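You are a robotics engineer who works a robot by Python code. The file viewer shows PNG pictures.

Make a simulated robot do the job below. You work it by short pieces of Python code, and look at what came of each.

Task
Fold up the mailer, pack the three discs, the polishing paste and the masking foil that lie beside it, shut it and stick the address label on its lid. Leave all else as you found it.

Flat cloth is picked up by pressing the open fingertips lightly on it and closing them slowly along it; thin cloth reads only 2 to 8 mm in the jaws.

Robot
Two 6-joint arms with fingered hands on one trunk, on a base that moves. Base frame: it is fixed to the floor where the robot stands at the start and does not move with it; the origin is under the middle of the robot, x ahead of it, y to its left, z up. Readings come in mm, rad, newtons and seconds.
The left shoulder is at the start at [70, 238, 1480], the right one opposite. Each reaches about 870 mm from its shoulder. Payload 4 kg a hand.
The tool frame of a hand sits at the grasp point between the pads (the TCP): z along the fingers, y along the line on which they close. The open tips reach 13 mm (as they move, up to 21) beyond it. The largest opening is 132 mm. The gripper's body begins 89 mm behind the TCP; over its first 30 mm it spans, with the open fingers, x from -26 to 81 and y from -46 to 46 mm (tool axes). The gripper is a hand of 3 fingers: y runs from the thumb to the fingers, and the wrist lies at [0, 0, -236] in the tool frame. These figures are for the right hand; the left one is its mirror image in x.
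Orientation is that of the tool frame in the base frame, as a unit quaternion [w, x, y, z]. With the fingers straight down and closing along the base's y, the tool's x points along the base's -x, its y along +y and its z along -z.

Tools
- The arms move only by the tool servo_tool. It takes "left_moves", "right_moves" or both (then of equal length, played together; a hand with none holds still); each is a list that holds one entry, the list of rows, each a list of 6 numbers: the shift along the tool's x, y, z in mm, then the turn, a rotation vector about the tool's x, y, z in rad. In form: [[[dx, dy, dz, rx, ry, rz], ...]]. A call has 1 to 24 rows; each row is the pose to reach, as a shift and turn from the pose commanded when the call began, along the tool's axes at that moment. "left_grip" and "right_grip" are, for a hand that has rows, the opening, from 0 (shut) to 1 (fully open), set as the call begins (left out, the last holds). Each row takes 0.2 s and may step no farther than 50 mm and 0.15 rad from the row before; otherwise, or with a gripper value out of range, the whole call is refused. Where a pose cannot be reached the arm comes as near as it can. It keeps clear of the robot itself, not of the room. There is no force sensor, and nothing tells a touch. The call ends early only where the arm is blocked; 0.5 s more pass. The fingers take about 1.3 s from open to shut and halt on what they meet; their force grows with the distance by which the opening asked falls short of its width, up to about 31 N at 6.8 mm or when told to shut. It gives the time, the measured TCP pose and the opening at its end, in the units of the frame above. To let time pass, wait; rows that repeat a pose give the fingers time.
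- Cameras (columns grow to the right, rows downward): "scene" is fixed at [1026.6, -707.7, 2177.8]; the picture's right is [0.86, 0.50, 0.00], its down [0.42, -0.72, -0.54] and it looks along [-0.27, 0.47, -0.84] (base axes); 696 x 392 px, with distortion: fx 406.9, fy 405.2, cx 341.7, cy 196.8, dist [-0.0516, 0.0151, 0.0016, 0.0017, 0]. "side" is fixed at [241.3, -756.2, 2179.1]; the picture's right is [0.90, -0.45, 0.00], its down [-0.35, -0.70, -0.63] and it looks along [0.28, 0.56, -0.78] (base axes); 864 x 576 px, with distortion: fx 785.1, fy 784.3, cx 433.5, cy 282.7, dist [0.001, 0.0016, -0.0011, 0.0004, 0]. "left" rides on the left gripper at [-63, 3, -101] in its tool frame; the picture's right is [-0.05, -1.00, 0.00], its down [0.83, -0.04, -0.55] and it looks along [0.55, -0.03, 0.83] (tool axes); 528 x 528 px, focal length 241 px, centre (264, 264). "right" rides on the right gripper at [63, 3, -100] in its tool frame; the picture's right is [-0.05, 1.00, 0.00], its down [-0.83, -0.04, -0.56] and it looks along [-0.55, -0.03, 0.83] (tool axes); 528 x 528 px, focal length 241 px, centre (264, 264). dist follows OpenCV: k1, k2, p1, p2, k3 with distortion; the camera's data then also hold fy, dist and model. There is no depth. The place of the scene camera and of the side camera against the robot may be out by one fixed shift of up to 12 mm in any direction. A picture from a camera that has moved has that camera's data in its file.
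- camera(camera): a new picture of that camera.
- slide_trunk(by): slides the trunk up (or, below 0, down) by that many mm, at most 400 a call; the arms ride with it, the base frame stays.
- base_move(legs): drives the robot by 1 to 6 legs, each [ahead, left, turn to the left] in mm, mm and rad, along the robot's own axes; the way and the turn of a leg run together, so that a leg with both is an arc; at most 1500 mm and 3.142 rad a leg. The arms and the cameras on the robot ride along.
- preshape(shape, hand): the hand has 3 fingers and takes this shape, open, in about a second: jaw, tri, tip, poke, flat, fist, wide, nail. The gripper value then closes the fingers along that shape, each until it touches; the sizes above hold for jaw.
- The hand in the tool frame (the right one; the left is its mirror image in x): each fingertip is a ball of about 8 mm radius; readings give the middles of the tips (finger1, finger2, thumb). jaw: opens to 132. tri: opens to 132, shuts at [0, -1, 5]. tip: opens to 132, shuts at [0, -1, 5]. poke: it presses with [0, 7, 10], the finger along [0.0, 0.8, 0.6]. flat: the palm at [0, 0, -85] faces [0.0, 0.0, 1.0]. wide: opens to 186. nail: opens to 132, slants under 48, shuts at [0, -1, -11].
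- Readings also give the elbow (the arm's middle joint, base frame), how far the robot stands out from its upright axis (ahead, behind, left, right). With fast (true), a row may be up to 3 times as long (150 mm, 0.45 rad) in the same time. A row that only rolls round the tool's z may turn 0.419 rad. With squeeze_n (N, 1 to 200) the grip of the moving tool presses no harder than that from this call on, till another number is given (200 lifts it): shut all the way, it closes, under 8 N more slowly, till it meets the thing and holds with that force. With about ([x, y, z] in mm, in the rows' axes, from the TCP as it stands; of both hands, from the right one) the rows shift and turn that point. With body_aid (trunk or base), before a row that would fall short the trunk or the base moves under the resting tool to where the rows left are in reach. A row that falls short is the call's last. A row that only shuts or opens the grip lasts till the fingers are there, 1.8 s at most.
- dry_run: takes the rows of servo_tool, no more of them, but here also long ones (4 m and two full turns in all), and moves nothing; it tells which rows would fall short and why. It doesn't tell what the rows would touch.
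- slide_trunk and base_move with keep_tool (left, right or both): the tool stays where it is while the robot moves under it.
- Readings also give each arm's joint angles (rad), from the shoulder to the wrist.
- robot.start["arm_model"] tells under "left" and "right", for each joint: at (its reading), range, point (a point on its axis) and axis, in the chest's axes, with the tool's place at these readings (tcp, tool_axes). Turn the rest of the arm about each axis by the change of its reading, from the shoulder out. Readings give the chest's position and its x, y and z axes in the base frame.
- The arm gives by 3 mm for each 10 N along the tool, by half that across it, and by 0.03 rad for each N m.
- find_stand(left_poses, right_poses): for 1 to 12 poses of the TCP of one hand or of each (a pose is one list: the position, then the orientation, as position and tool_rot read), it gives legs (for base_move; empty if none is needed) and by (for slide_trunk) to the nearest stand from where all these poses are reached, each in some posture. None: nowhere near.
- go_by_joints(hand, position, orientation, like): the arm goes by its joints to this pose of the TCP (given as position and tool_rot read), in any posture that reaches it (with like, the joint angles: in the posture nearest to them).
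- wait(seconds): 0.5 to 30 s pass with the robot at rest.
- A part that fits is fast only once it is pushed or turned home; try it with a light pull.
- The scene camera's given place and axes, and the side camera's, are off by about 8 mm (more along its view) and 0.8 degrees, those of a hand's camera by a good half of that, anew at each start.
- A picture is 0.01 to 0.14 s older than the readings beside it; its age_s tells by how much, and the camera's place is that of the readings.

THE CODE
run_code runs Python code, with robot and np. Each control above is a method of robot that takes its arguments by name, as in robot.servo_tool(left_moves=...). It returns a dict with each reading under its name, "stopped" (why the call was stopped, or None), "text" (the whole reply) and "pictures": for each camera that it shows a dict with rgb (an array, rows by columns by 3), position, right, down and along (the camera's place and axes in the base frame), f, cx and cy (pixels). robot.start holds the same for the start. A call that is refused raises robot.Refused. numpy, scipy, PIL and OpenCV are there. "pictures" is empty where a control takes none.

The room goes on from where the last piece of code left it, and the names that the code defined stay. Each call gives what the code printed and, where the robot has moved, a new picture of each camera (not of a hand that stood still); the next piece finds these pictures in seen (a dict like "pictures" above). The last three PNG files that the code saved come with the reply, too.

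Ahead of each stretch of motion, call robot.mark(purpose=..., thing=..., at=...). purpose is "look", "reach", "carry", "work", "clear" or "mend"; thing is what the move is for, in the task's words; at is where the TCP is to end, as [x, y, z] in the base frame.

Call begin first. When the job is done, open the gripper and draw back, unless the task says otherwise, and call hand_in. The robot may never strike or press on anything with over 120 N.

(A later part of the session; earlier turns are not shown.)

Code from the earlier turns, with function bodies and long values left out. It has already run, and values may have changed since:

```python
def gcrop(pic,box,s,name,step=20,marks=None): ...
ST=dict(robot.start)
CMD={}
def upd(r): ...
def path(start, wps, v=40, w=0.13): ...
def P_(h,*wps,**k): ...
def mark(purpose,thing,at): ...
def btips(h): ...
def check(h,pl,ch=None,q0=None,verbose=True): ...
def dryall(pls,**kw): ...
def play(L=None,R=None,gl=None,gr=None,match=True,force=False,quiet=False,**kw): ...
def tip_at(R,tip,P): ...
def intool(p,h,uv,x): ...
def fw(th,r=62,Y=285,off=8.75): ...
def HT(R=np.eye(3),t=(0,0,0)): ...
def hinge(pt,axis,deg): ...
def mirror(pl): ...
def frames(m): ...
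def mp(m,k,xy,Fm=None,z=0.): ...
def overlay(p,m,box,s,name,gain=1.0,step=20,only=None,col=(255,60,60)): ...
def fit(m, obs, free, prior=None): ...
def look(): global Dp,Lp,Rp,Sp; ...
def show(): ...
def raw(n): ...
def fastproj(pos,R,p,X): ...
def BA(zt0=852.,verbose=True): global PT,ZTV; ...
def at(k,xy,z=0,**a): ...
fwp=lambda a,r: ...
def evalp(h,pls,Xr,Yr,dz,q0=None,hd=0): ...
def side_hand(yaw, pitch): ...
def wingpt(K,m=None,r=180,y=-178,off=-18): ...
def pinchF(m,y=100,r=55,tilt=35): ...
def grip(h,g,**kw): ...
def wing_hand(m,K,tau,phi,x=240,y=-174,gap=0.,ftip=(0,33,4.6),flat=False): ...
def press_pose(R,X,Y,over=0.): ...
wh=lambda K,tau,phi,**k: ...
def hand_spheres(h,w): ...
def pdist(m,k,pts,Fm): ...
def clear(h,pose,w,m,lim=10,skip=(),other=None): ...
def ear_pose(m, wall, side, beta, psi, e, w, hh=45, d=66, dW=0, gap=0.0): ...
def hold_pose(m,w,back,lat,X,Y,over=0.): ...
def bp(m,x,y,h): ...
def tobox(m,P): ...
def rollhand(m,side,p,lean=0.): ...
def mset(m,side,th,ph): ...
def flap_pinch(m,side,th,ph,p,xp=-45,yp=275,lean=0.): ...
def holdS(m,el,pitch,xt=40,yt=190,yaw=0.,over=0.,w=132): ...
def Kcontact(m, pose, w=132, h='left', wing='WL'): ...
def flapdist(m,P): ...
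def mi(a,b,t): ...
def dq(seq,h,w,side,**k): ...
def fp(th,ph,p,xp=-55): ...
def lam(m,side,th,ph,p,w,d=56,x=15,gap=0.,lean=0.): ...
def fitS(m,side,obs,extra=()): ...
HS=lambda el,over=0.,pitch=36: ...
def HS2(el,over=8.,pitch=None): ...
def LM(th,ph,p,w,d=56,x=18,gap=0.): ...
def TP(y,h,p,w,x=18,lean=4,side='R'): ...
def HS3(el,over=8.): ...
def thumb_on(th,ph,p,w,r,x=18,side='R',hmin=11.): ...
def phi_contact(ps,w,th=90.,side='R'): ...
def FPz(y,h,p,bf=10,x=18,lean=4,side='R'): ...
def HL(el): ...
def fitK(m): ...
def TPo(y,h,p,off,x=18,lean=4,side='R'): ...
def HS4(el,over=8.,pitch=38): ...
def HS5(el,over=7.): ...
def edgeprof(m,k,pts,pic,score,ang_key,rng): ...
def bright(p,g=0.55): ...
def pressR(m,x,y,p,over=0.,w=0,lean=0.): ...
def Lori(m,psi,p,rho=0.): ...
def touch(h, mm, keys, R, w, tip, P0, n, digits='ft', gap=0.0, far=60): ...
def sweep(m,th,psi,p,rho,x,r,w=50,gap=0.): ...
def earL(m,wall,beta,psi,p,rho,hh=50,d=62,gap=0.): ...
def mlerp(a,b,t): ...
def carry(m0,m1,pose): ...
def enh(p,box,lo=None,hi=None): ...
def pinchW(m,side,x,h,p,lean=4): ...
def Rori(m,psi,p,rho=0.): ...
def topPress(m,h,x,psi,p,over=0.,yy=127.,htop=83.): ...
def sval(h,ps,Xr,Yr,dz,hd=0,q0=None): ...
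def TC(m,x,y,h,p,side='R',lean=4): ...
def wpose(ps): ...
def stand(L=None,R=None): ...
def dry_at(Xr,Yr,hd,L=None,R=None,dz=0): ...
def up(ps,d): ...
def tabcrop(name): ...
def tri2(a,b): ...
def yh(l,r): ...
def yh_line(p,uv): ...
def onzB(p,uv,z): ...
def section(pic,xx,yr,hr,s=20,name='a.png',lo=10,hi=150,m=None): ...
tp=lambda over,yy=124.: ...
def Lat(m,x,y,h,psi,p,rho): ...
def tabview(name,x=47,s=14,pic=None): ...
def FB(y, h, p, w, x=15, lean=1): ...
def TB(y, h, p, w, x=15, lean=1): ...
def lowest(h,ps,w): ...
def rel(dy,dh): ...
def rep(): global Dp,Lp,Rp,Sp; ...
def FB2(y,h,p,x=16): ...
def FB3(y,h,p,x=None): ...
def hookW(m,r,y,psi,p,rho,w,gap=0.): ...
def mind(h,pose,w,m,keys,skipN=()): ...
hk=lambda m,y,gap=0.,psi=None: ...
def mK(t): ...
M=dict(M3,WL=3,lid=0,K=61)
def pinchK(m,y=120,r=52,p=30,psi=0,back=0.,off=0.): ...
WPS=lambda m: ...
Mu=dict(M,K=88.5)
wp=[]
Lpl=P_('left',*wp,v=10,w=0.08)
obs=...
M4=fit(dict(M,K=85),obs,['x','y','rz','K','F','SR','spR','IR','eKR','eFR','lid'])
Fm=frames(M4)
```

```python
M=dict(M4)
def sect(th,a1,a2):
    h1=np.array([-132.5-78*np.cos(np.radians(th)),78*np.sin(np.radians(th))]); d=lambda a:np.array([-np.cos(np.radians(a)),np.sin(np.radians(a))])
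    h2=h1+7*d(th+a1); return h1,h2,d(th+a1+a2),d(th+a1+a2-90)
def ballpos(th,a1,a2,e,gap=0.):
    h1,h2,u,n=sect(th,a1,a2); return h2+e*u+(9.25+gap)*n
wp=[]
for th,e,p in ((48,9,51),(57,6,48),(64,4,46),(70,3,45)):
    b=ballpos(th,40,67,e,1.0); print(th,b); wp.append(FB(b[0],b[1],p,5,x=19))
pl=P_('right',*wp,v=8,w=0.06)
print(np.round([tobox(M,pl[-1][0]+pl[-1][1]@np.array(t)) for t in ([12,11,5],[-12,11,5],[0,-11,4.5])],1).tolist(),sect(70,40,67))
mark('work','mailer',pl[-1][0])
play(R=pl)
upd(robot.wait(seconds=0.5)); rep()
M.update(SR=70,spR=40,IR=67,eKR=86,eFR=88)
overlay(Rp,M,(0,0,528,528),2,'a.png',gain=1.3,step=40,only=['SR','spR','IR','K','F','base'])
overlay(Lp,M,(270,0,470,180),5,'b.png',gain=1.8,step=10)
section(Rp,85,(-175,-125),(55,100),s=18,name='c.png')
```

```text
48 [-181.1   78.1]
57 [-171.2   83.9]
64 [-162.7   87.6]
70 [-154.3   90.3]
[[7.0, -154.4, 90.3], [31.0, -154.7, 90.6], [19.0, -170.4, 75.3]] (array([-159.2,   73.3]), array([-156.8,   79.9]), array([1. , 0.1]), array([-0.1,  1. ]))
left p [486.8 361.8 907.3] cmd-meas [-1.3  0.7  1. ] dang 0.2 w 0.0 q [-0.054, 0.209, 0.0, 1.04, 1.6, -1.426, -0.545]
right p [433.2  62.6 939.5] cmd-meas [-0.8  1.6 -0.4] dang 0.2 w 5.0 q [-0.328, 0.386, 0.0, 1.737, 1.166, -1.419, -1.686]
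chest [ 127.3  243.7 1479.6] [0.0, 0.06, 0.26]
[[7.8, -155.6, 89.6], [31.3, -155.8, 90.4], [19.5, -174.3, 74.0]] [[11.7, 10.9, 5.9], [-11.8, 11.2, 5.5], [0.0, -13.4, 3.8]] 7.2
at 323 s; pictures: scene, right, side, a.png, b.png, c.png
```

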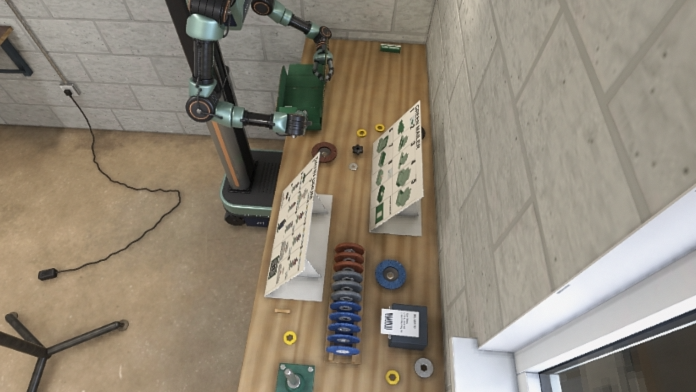

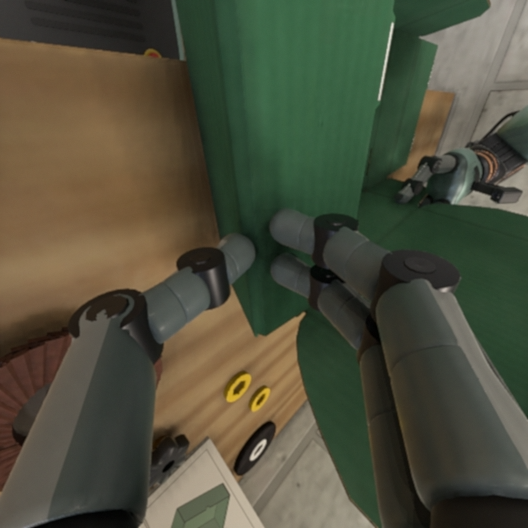

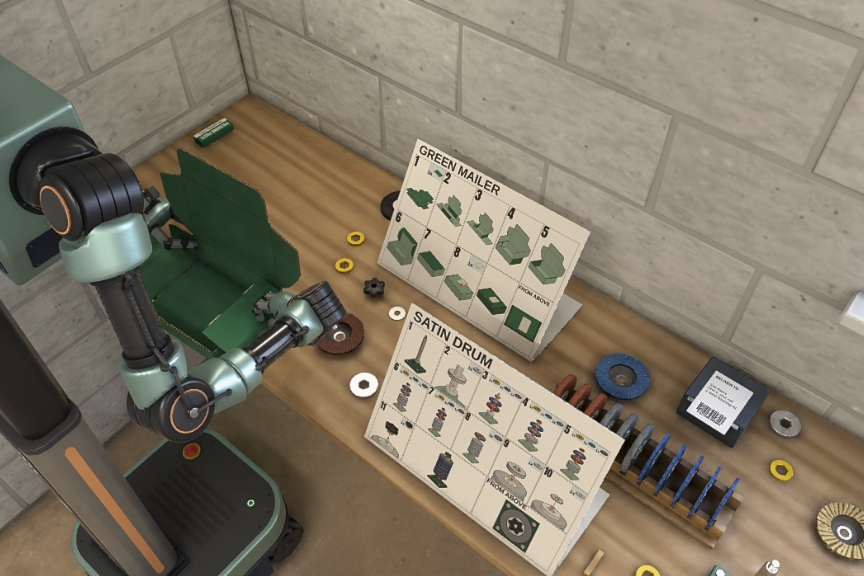

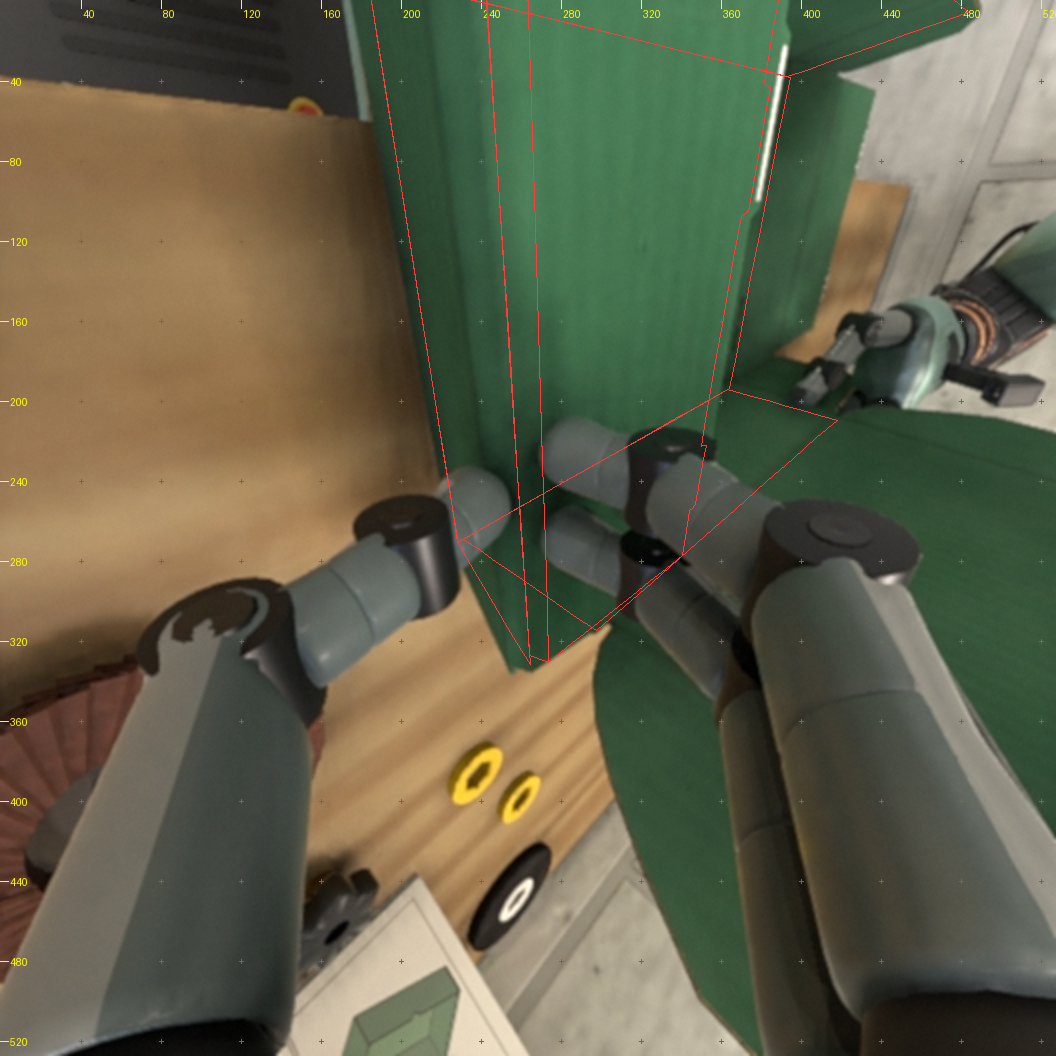

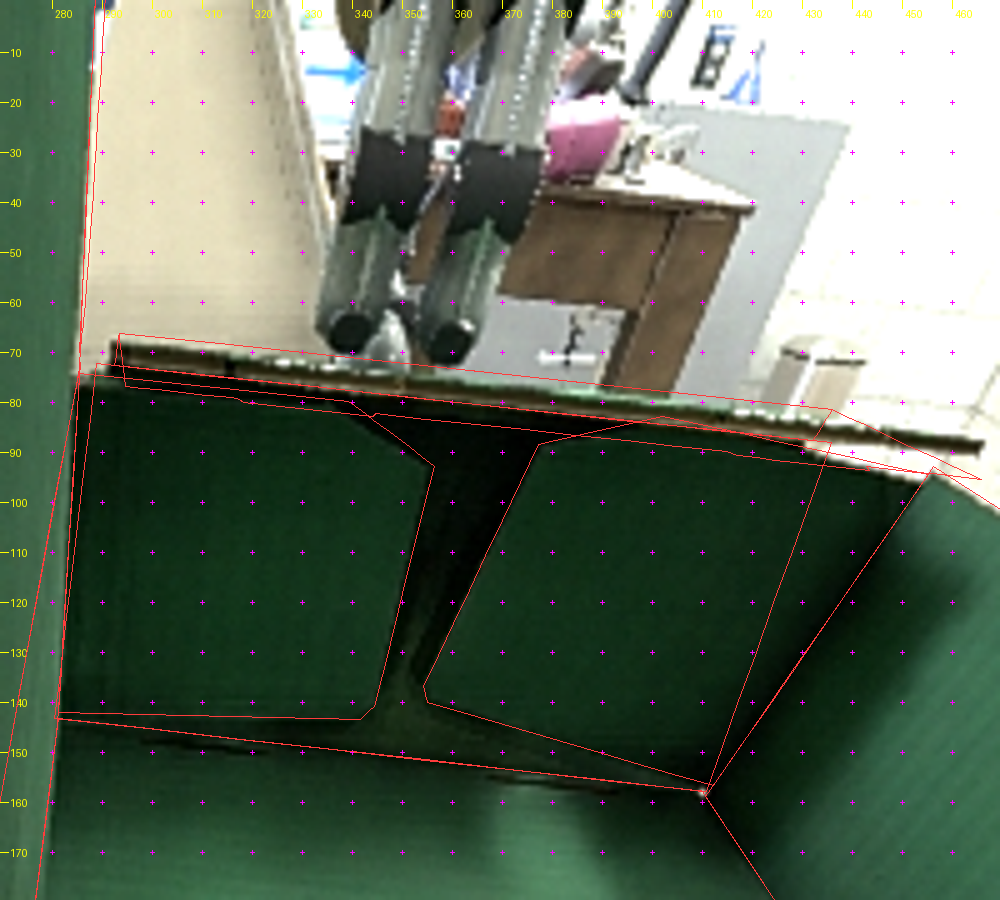

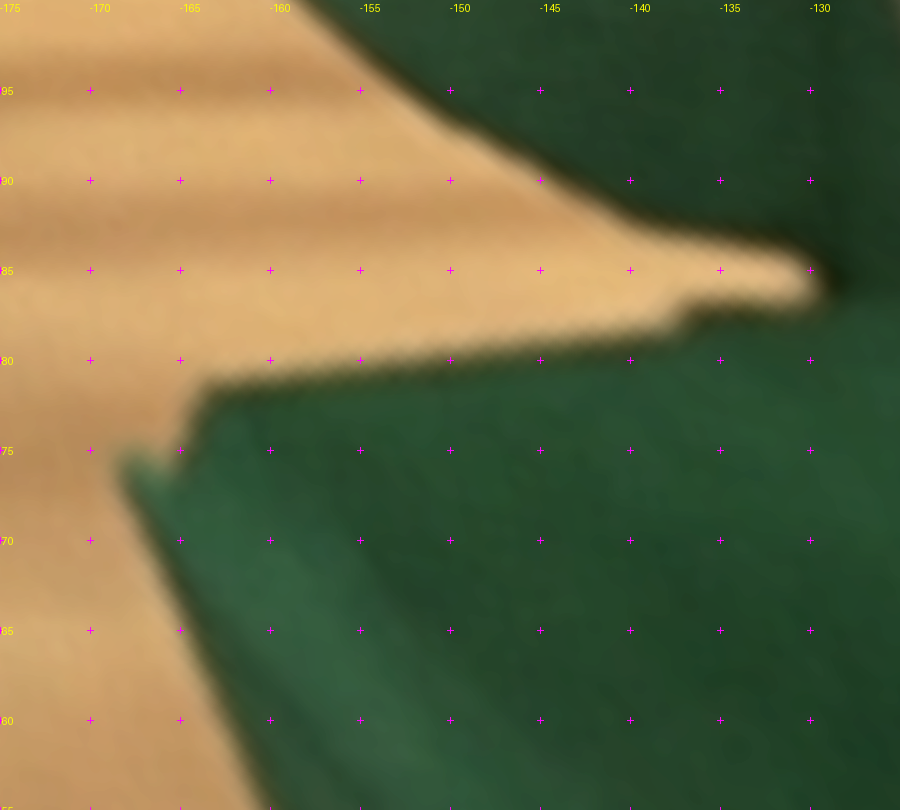

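```python
M['x']+=1.6*np.sin(np.radians(M['rz'])); M['y']-=1.6
def FBt(y,h,p,tip,x=19.5):
    R=rollhand(M,'R',p,1); return tip_at(R,tip,bp(M,x,y,h)),R
def defl(F,dirn,p):
    a=np.radians(dirn-p); al,ac=0.3*F*np.cos(a),-0.15*F*np.sin(a); pp=np.radians(p)
    return np.array([al*np.cos(pp)+ac*np.sin(pp),-al*np.sin(pp)+ac*np.cos(pp)])
mark('mend','mailer',FBt(-155,70,48,(0,15.5,7))[0])
pl=P_('right',FBt(-157.3,88.6,38,(0,9,5.3)),v=4,w=0.05)
b=np.array([-158.5,86.0])+defl(15,72,40); w1=FBt(*b,40,(0,13,6.3))
b=np.array([-160.0,82.5])+defl(45,67,46); w2=FBt(*b,46,(0,15.5,7))
pl+=path(pl[-1],[w1,w2],v=4,w=0.04)
print(len(pl),[np.round(tobox(M,q[0]),1).tolist() for q in pl])
play(R=pl,gr=1/132,squeeze_n=200)
upd(robot.wait(seconds=0.5)); show(); rep()
section(Rp,85,(-175,-125),(55,100),s=18,name='c.png')
gcrop(enh(Lp,(270,30,470,180),5,100),(270,30,470,180),6,'a.png',step=10)
```

```text
9 [[19.1, -165.2, 85.7], [19.2, -166.1, 85.3], [19.4, -167.0, 84.8], [19.4, -167.9, 82.1], [19.4, -168.7, 79.4], [19.4, -169.5, 76.7], [19.4, -169.3, 73.2], [19.4, -169.2, 69.6], [19.4, -169.0, 66.0]]
left p [484.9 362.6 909.5] cmd-meas [ 0.6 -0.2 -1.2] dang 0.2 w 0.0 q [-0.052, 0.209, 0.0, 1.037, 1.602, -1.426, -0.55]
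right p [434.4  55.4 930.2] cmd-meas [ -1.2   4.1 -11.3] dang 1.4 w 5.7 q [-0.309, 0.389, 0.0, 1.684, 1.178, -1.412, -1.728]
chest [ 124.3  243.7 1479.6] [0.05, -0.07, 0.25]
left p [485.  362.7 909.6] cmd-meas [ 0.6 -0.3 -1.3] dang 0.2 w 0.0 q [-0.052, 0.209, 0.0, 1.038, 1.602, -1.426, -0.548]
right p [434.4  55.4 930.1] cmd-meas [ -1.2   4.1 -11.2] dang 1.4 w 5.7 q [-0.309, 0.389, 0.0, 1.682, 1.18, -1.414, -1.728]
chest [ 124.3  243.7 1479.5] [0.05, -0.07, 0.26]
[[8.2, -162.1, 80.5], [32.1, -163.7, 80.3], [20.3, -176.6, 70.6]] [[12.2, 10.2, 5.3], [-11.7, 8.7, 4.7], [0.2, -7.1, 2.2]] 5.7
at 326 s; pictures: scene, right, side, c.png, a.png
```

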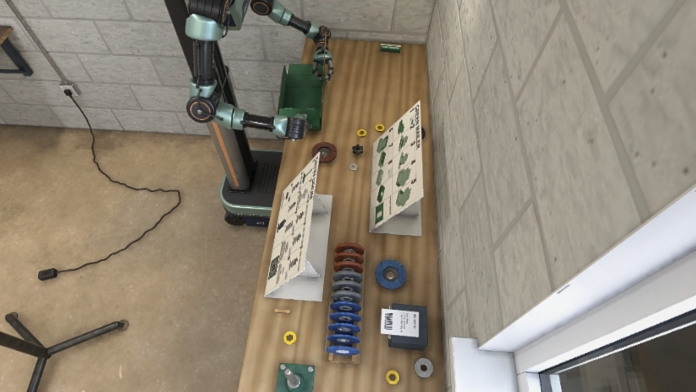

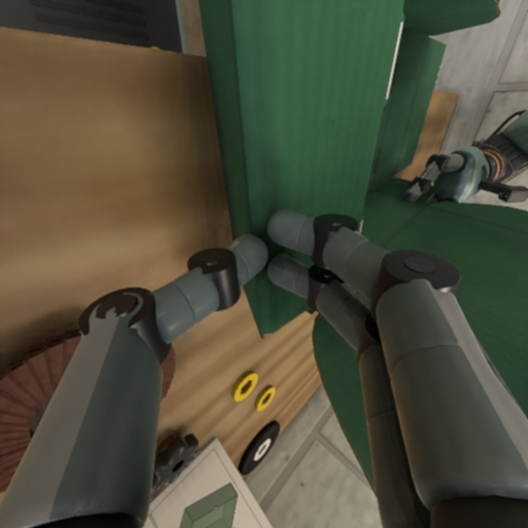

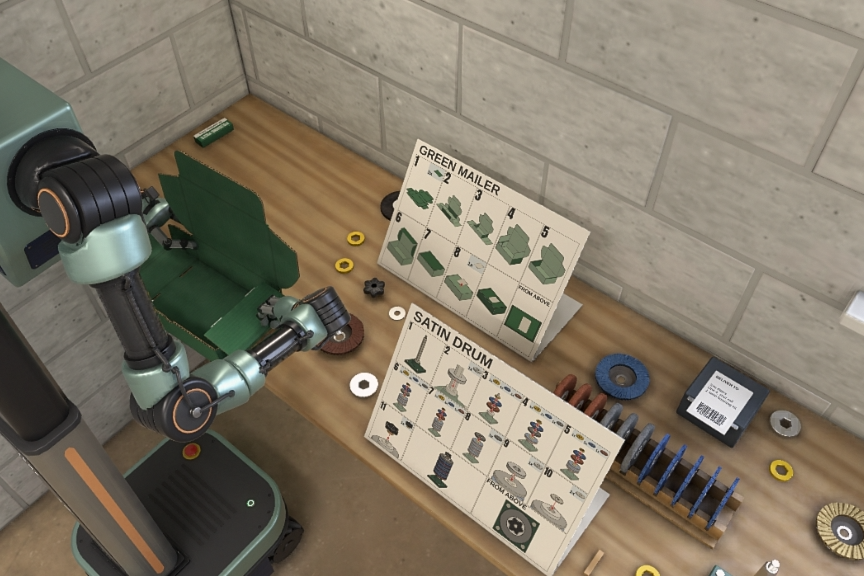

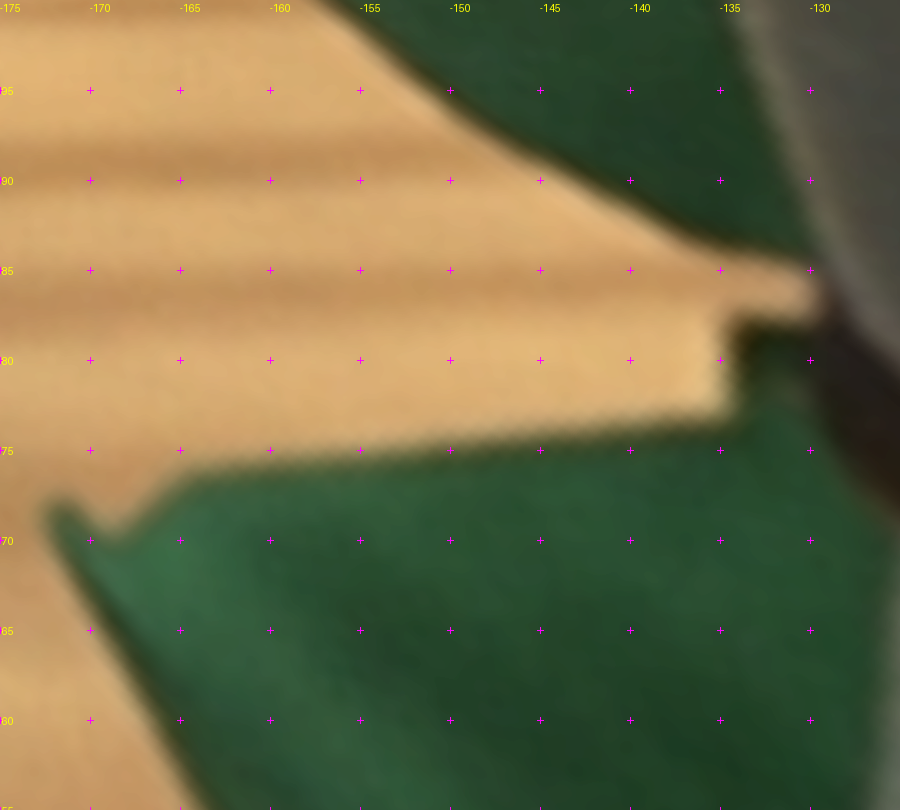

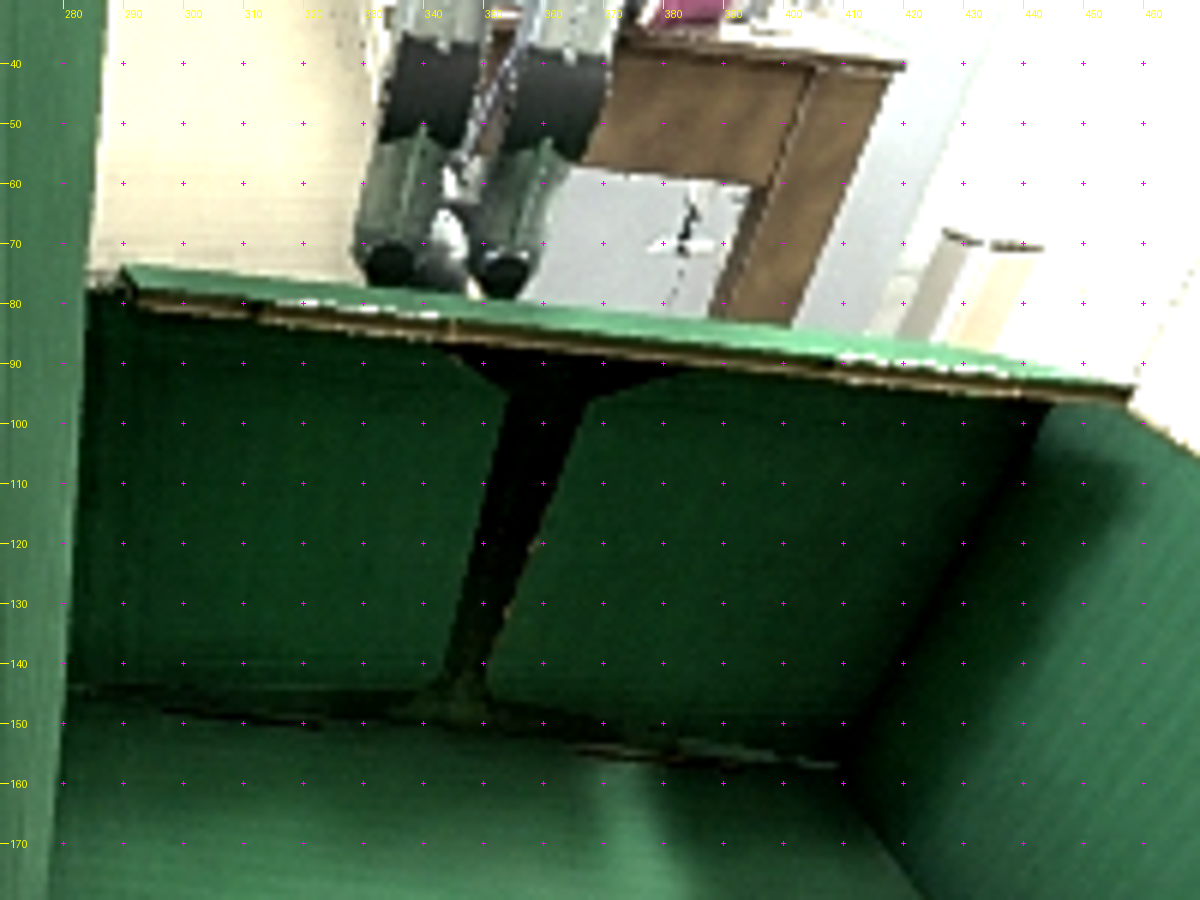

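```python
b0=tobox(M,CMD['right'][0]+CMD['right'][1]@np.array([0,9.5,5.])); print(b0)
pl=P_('right',FBt(b0[1]+3.5,b0[2]-9.5,44,(0,13,5.)),v=3,w=0.03)
play(R=pl,gr=8/132,squeeze_n=200,quiet=True)
upd(robot.wait(seconds=0.5)); show(); rep()
section(Rp,85,(-175,-125),(55,100),s=18,name='c.png')
gcrop(enh(Lp,(270,30,470,180),5,100),(270,30,470,180),6,'a.png',step=10)
```

```text
[  19.5 -158.7   69. ]
left p [485.3 361.9 909.1] cmd-meas [ 0.3  0.5 -0.8] dang 0.3 w 0.0 q [-0.052, 0.211, 0.0, 1.038, 1.602, -1.426, -0.548]
right p [434.6  52.2 922. ] cmd-meas [ -1.5   8.4 -15.5] dang 1.7 w 8.3 q [-0.281, 0.387, 0.0, 1.607, 1.225, -1.421, -1.787]
chest [ 123.6  242.  1478.9] [0.09, -0.1, 0.26]
[[8.3, -162.9, 75.3], [32.5, -163.2, 74.7], [20.7, -182.3, 56.7]] [[12.1, 13.7, 5.6], [-12.1, 12.9, 6.0], [-0.1, -13.2, 4.0]] 8.3
at 328 s; pictures: scene, right, side, c.png, a.png
```

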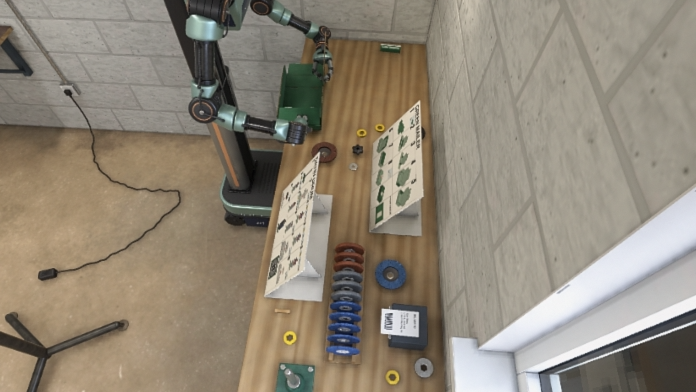

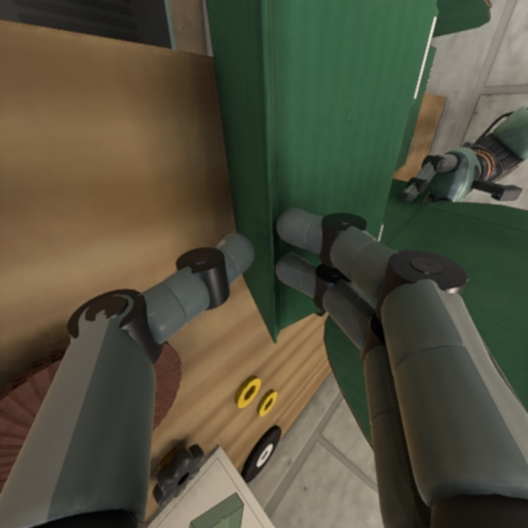

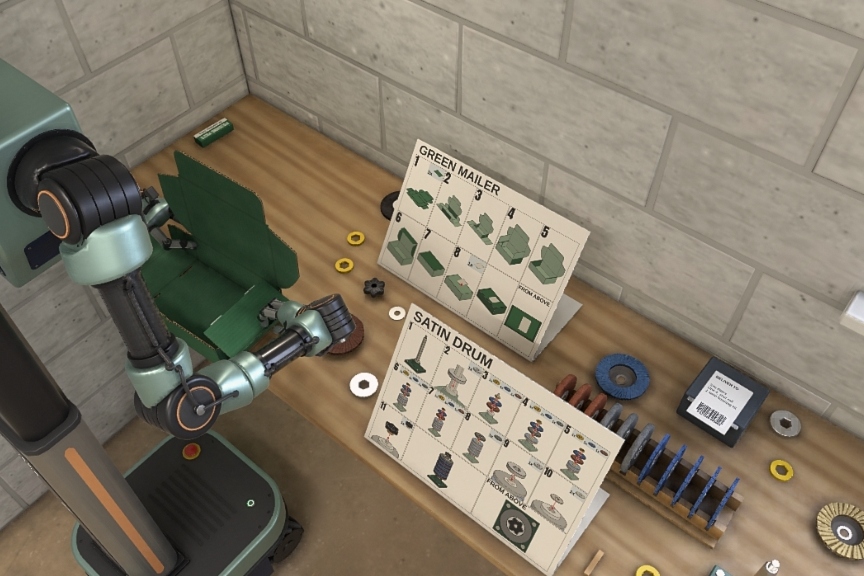

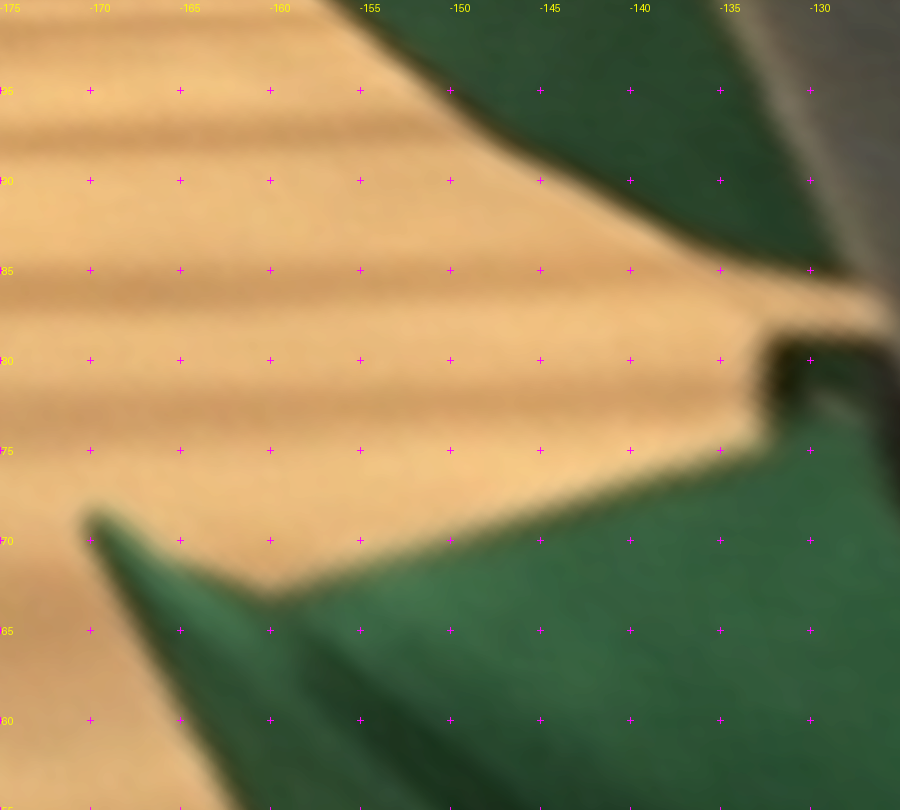

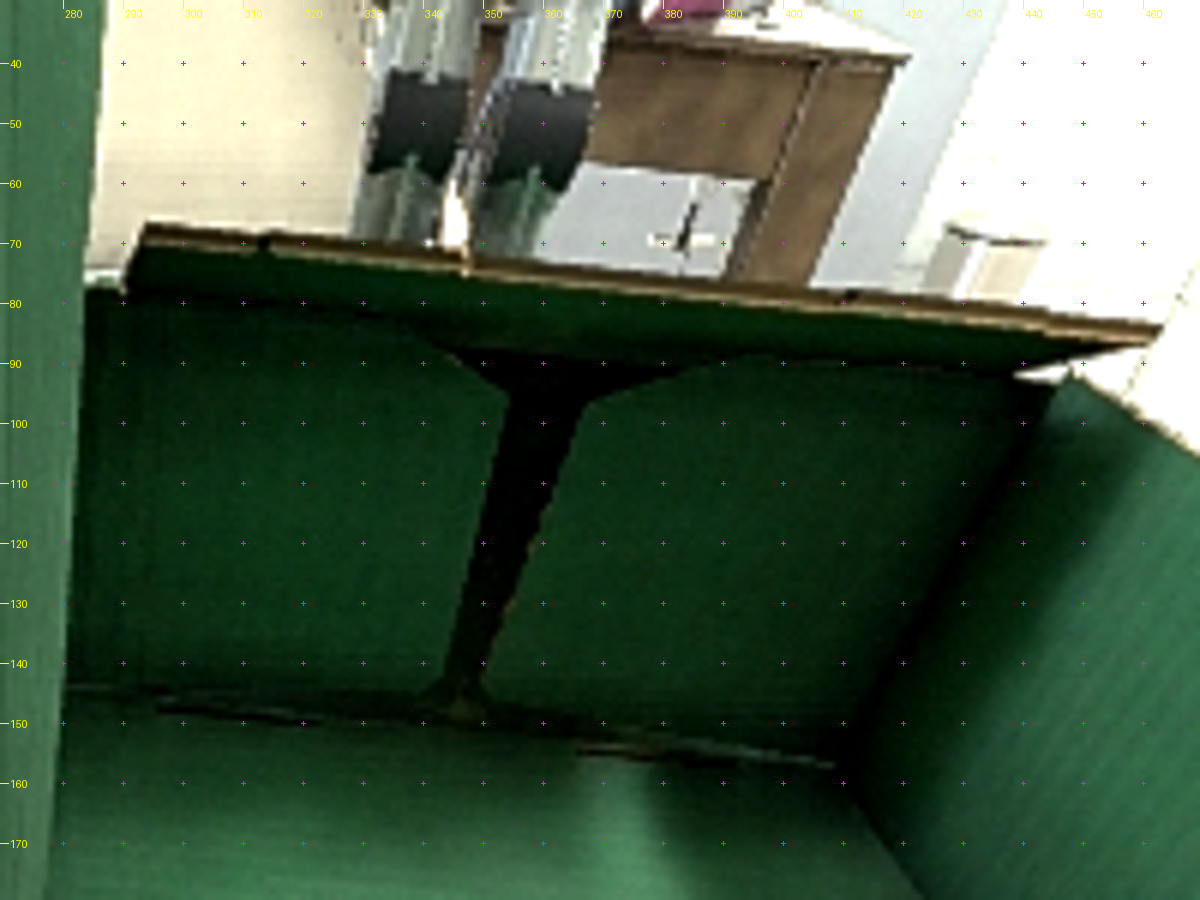

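```python
pl=P_('right',FBt(-160,70,44,(0,12.8,5.3)),FBt(-165,80,44,(0,12.5,5.3)),FBt(-167.5,86.5,44,(0,12.5,5.3)),v=5,w=0.03)
mark('mend','mailer',pl[-1][0])
play(R=pl,quiet=True)
upd(robot.wait(seconds=0.5)); show(); rep()
section(Rp,85,(-180,-125),(55,105),s=18,name='c.png')
gcrop(enh(Lp,(270,10,470,180),5,100),(270,10,470,180),6,'a.png',step=10)
```

```text
left p [485.6 361.1 909.5] cmd-meas [-0.   1.3 -1.2] dang 0.2 w 0.0 q [-0.054, 0.209, 0.0, 1.044, 1.6, -1.426, -0.545]
right p [435.5  48.7 933.7] cmd-meas [-1.7 -0.2  0.4] dang 0.2 w 7.6 q [-0.318, 0.426, 0.0, 1.682, 1.232, -1.407, -1.731]
chest [ 127.8  244.5 1478.8] [0.01, 0.07, 0.26]
[[8.8, -169.0, 84.6], [33.0, -168.8, 87.0], [21.3, -186.2, 68.5]] [[12.3, 10.4, 5.0], [-11.9, 12.1, 3.9], [-0.1, -13.2, 4.0]] 7.6
at 330 s; pictures: scene, right, side, c.png, a.png
```

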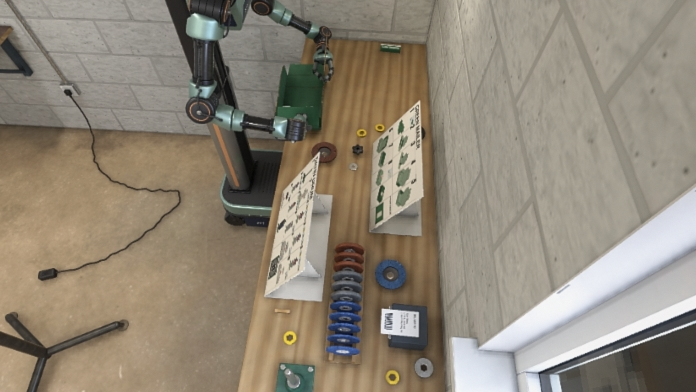

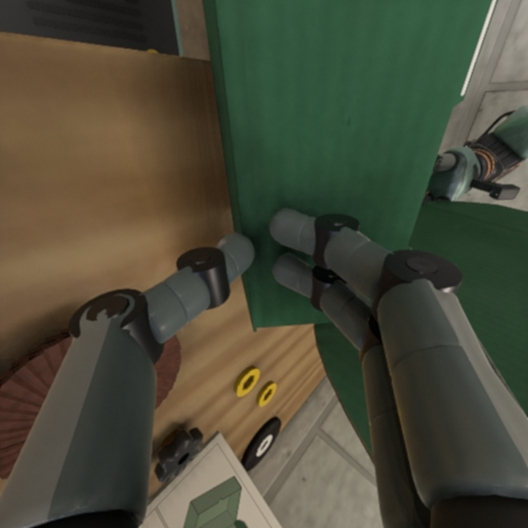

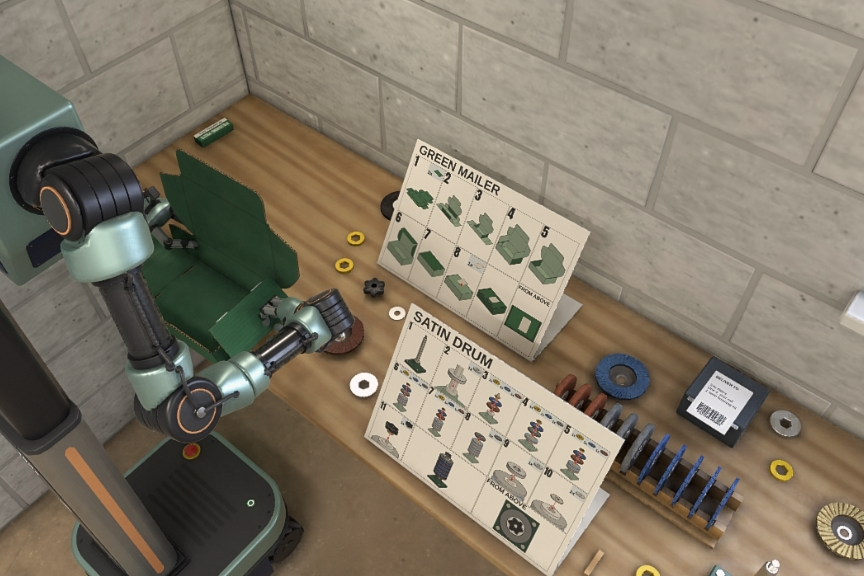

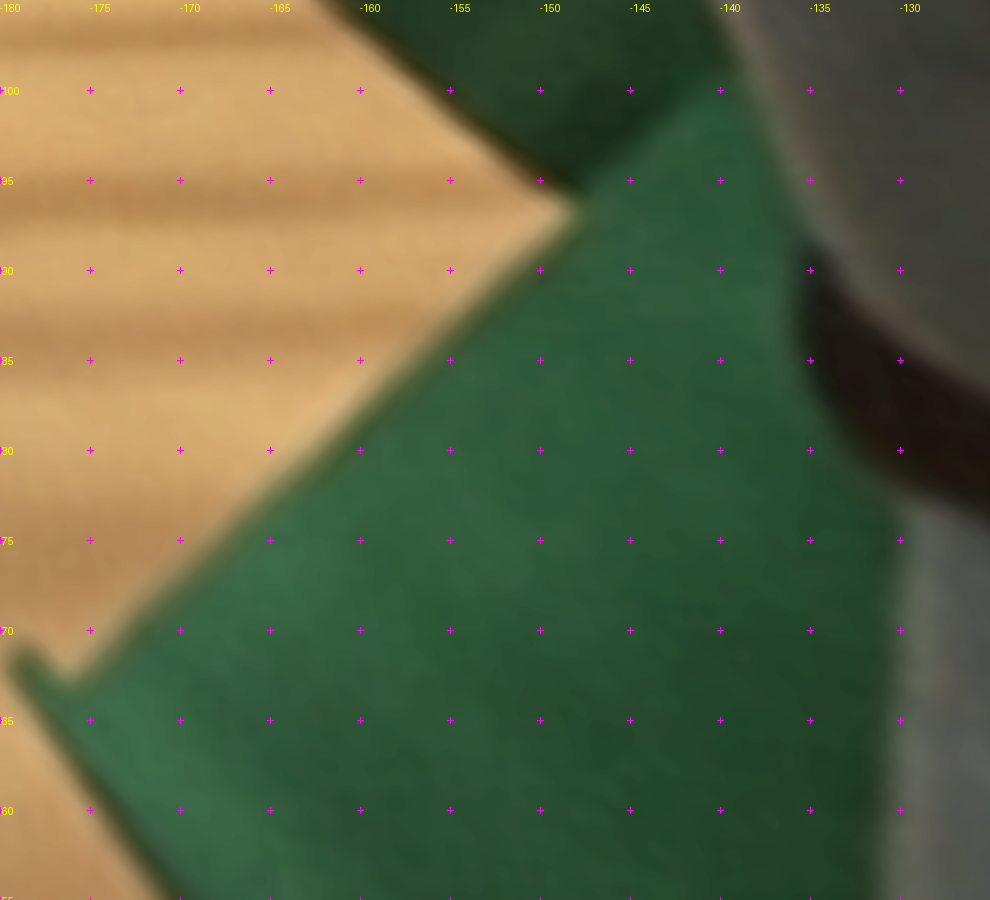

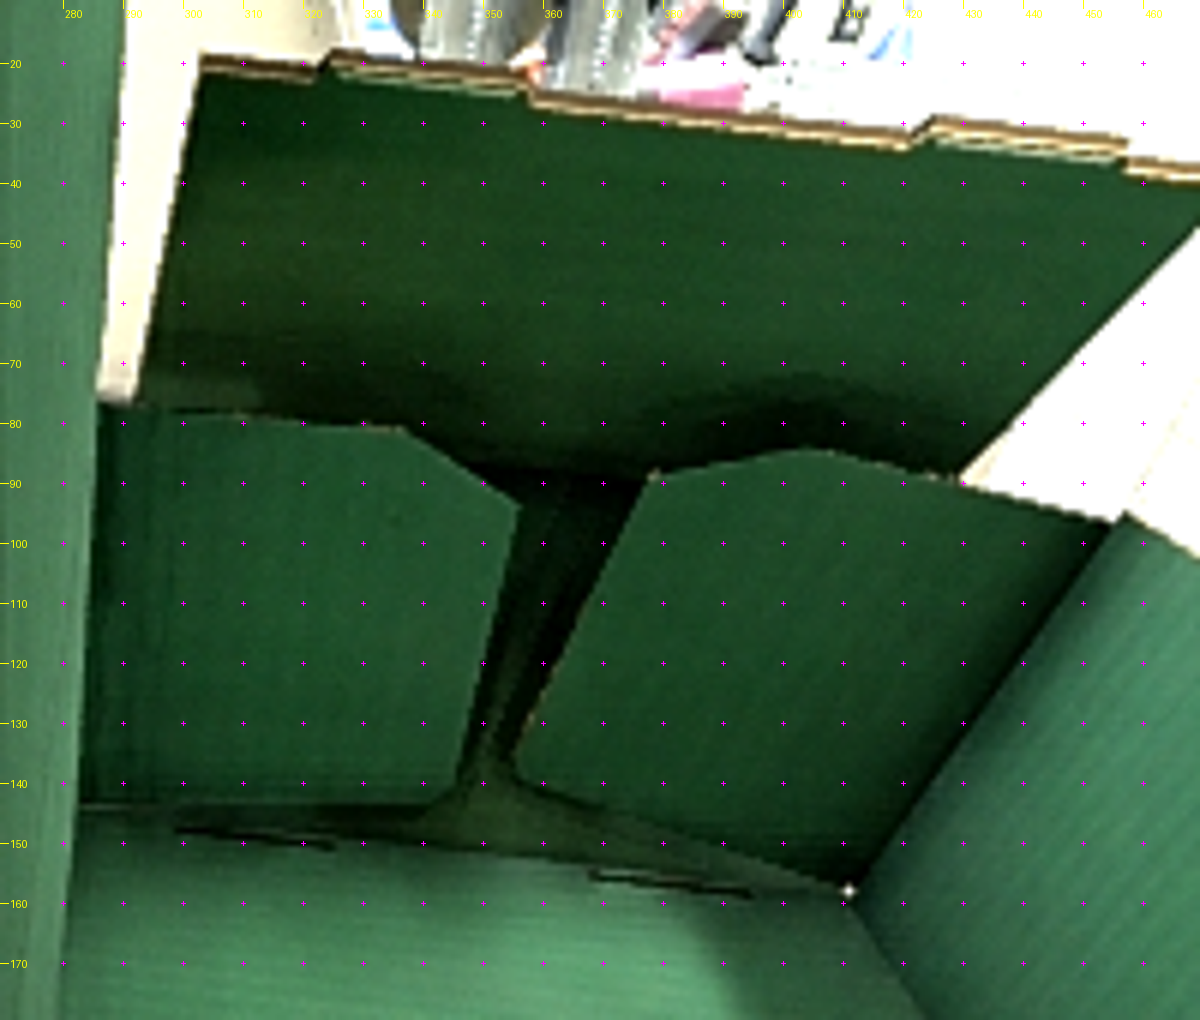

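```python
W=66; D_=W+17
def rollpose(th,a1,fd,e,p=None,gap=0.,tg=0.,x=15,lean=3,w=None,m=None,side='R'):
    w=w or W; Dd=w+17; m=m or M
    b=ballpos(th,a1,fd-th-a1,e,gap)
    if p is None:
        n=np.array([-np.sin(np.radians(th)),-np.cos(np.radians(th))]); ps=np.arange(20,90,0.25)
        t=b[None]-Dd*np.c_[np.sin(np.radians(ps)),np.cos(np.radians(ps))]; d=(t-[-132.5,0])@n-9.25-tg
        p=ps[np.argmax(d>=0)] if (d>=0).any() else ps[d.argmax()]
    R=rollhand(m,side,p,lean); sg=1 if side=='R' else -1
    pose=(tip_at(R,(0,Dd/2,5.),bp(m,x,sg*b[0],b[1])),R)
    mm=dict(m); mm.update({'S'+side:th,'sp'+side:a1,'I'+side:fd-th-a1})
    return pose,mm,(np.round(b,1).tolist(),p,np.round(b-Dd*np.array([np.sin(np.radians(p)),np.cos(np.radians(p))]),1).tolist())
M.update(eKR=88,eFR=88,SR=57,spR=80,IR=0)
steps=[(57,80,137,57,42,3),(64,84,150,58,42,0),(71,86,163,58,None,0),(80,85,170,57,None,0),(89.5,85,180,56,None,0),(89.5,92,195,55,67,0),(89.5,93,210,54,71,0),(89.5,93,225,53,74,0),(89.5,93,238,52,75,0)]
RP=[]
for s in steps:
    pose,mm,info=rollpose(*s,tg=-1.0); RP.append(pose); print(s,info,np.round(tobox(M,pose[0]),1),clear('right',pose,W,mm,lim=6),np.round(sval('right',pose,127.5,244,0)[:3],2))
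Mc=dict(M,SR=90,spR=90,IR=90)
for h,p in ((28,72),(26,75),(24,78)):
    ps=pinchW(Mc,'R',15,h,p,3); print(h,p,clear('right',ps,9,Mc,lim=6),np.round(sval('right',ps,127.5,244,0)[:3],2),dryall({'right':[RP[-1],ps]})[:60])
```

```text
(57, 80, 137, 57, 42, 3) ([-136.5, 118.0], 42, [-192.1, 56.3]) [  14.7 -168.    90.5] ['IR:ftip 3'] [0.  0.6 0.6]
(64, 84, 150, 58, 42, 0) ([-115.2, 110.8], 42, [-170.7, 49.1]) [  14.7 -146.6   83.3] ['SR:ttip 3', 'IR:ftip -0'] [0.  0.5 0.6]
(71, 86, 163, 58, None, 0) ([-98.7, 102.3], np.float64(43.5), [-155.8, 42.1]) [  14.7 -130.9   75.6] ['SR:ttip -1', 'IR:ftip -0'] [0.  0.4 0.6]
(80, 85, 170, 57, None, 0) ([-84.8, 97.6], np.float64(50.5), [-148.8, 44.8]) [  14.7 -120.    75.1] ['SR:ttip -1', 'IR:ftip -0'] [0.  0.3 0.6]
(89.5, 85, 180, 56, None, 0) ([-70.2, 87.9], np.float64(58.75), [-141.2, 44.9]) [  14.7 -108.3   70.7] ['eKR:ttip -0', 'SR:ttip -1', 'IR:ftip -0'] [0.  0.2 0.4]
(89.5, 92, 195, 55, 67, 0) ([-70.7, 72.5], 67, [-147.1, 40.1]) [  14.7 -110.8   60.9] ['eKR:ttip 6', 'SR:ttip 5', 'IR:ftip -0'] [0.  0.1 0.3]
(89.5, 93, 210, 54, 71, 0) ([-74.8, 58.7], 71, [-153.3, 31.7]) [  14.7 -115.7   49.9] ['IR:ftip -0'] [0.  0.  0.3]
(89.5, 93, 225, 53, 74, 0) ([-82.2, 46.8], 74, [-162.0, 23.9]) [  14.7 -123.4   40.1] ['IR:ftip -0'] [0.  0.  0.3]
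(89.5, 93, 238, 52, 75, 0) ([-90.8, 38.5], 75, [-171.0, 17.0]) [  14.7 -132.2   32.6] ['IR:ftip -0'] [0.  0.1 0.3]
28 72 ['eKR:ttip -0', 'SR:ttip -1', 'spR:fprox 4', 'IR:ftip -1'] [0.  0.1 0.3] every row is in reach
right fingertips at the last pose, as 
26 75 ['eKR:ttip 0', 'SR:ttip -0', 'spR:fprox 5', 'IR:ftip -1'] [0.  0.  0.3] every row is in reach
right fingertips at the last pose, as 
24 78 ['eKR:ttip 0', 'SR:ttip -0', 'IR:ftip -1'] [ 0.  -0.   0.2] every row is in reach
right fingertips at the last pose, as
at 330 s; pictures: scene, side
```

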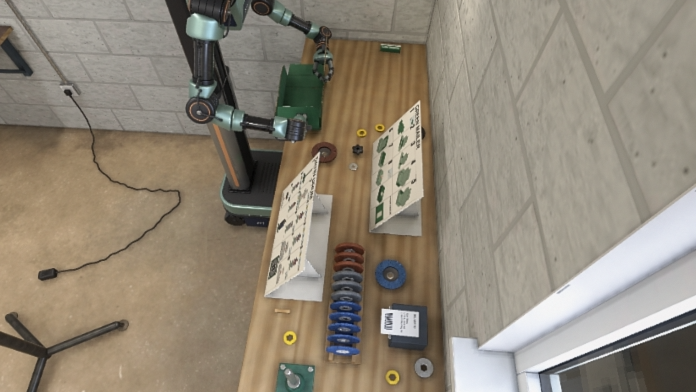

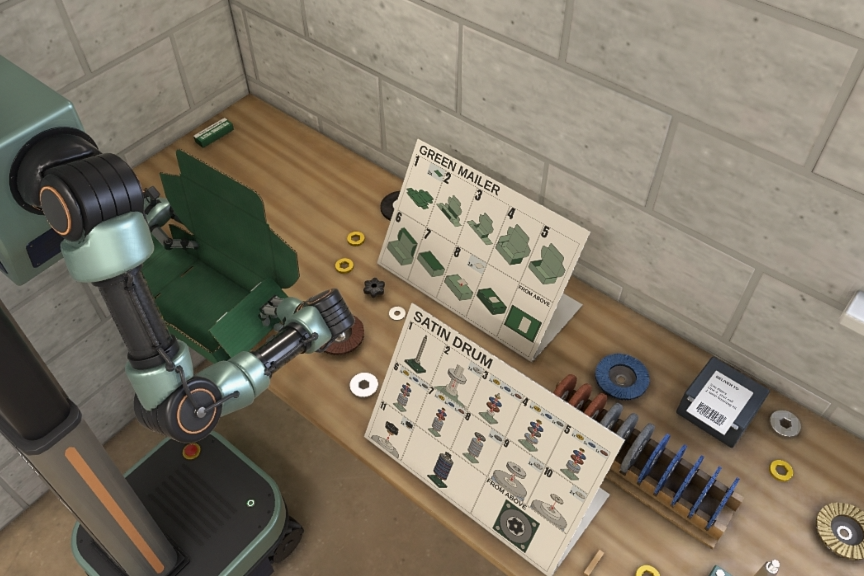

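```python
steps[5:]=[(89.5,92,195,55,65,0),(89.5,93,210,54,68,0),(89.5,93,225,53,71,0),(89.5,93,238,52,73,0)]
RP=[rollpose(*s,tg=-1.0)[0] for s in steps]
pl=P_('right',RP[0]+(5,),*RP[1:5],v=11,w=0.07)
print(len(pl),dryall({'right':pl+path(pl[-1],RP[5:],v=20)})[:200])
mark('work','mailer',pl[-1][0])
play(R=pl,gr=W/132,squeeze_n=200,quiet=True)
upd(robot.wait(seconds=0.5)); show(); rep()
M.update(SR=89.5,spR=85,IR=5.5)
overlay(Rp,M,(0,0,528,528),2,'b.png',gain=1.3,step=40,only=['SR','spR','IR','K','F','base'])
section(Rp,85,(-150,-105),(60,95),s=20,name='c.png')
gcrop(enh(Lp,(270,10,470,180),5,100),(270,10,470,180),6,'a.png',step=10)
```

```text
14 every row is in reach
right fingertips at the last pose, as now bent (base frame): [[335.0, 267.0, 882.0], [356.0, 278.0, 884.0], [356.0, 251.0, 877.0]]
left p [487.3 361.2 908.3] cmd-meas [-1.8  1.2  0. ] dang 0.1 w 0.0 q [-0.052, 0.209, 0.0, 1.04, 1.6, -1.426, -0.545]
right p [425.5 118.3 924.5] cmd-meas [-0.1  1.6 -0.9] dang 0.3 w 66.2 q [-0.386, 0.056, 0.0, 1.906, 0.604, -1.487, -1.623]
chest [ 127.2  244.1 1479.2] [-0.01, 0.06, 0.26]
[[2.6, -71.5, 88.5], [27.5, -72.5, 89.1], [15.2, -143.4, 45.2]] [[12.4, 41.6, 5.0], [-12.5, 41.1, 5.3], [-0.2, -42.3, 5.0]] 66.2
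at 334 s; pictures: scene, right, side, b.png, c.png, a.png
```

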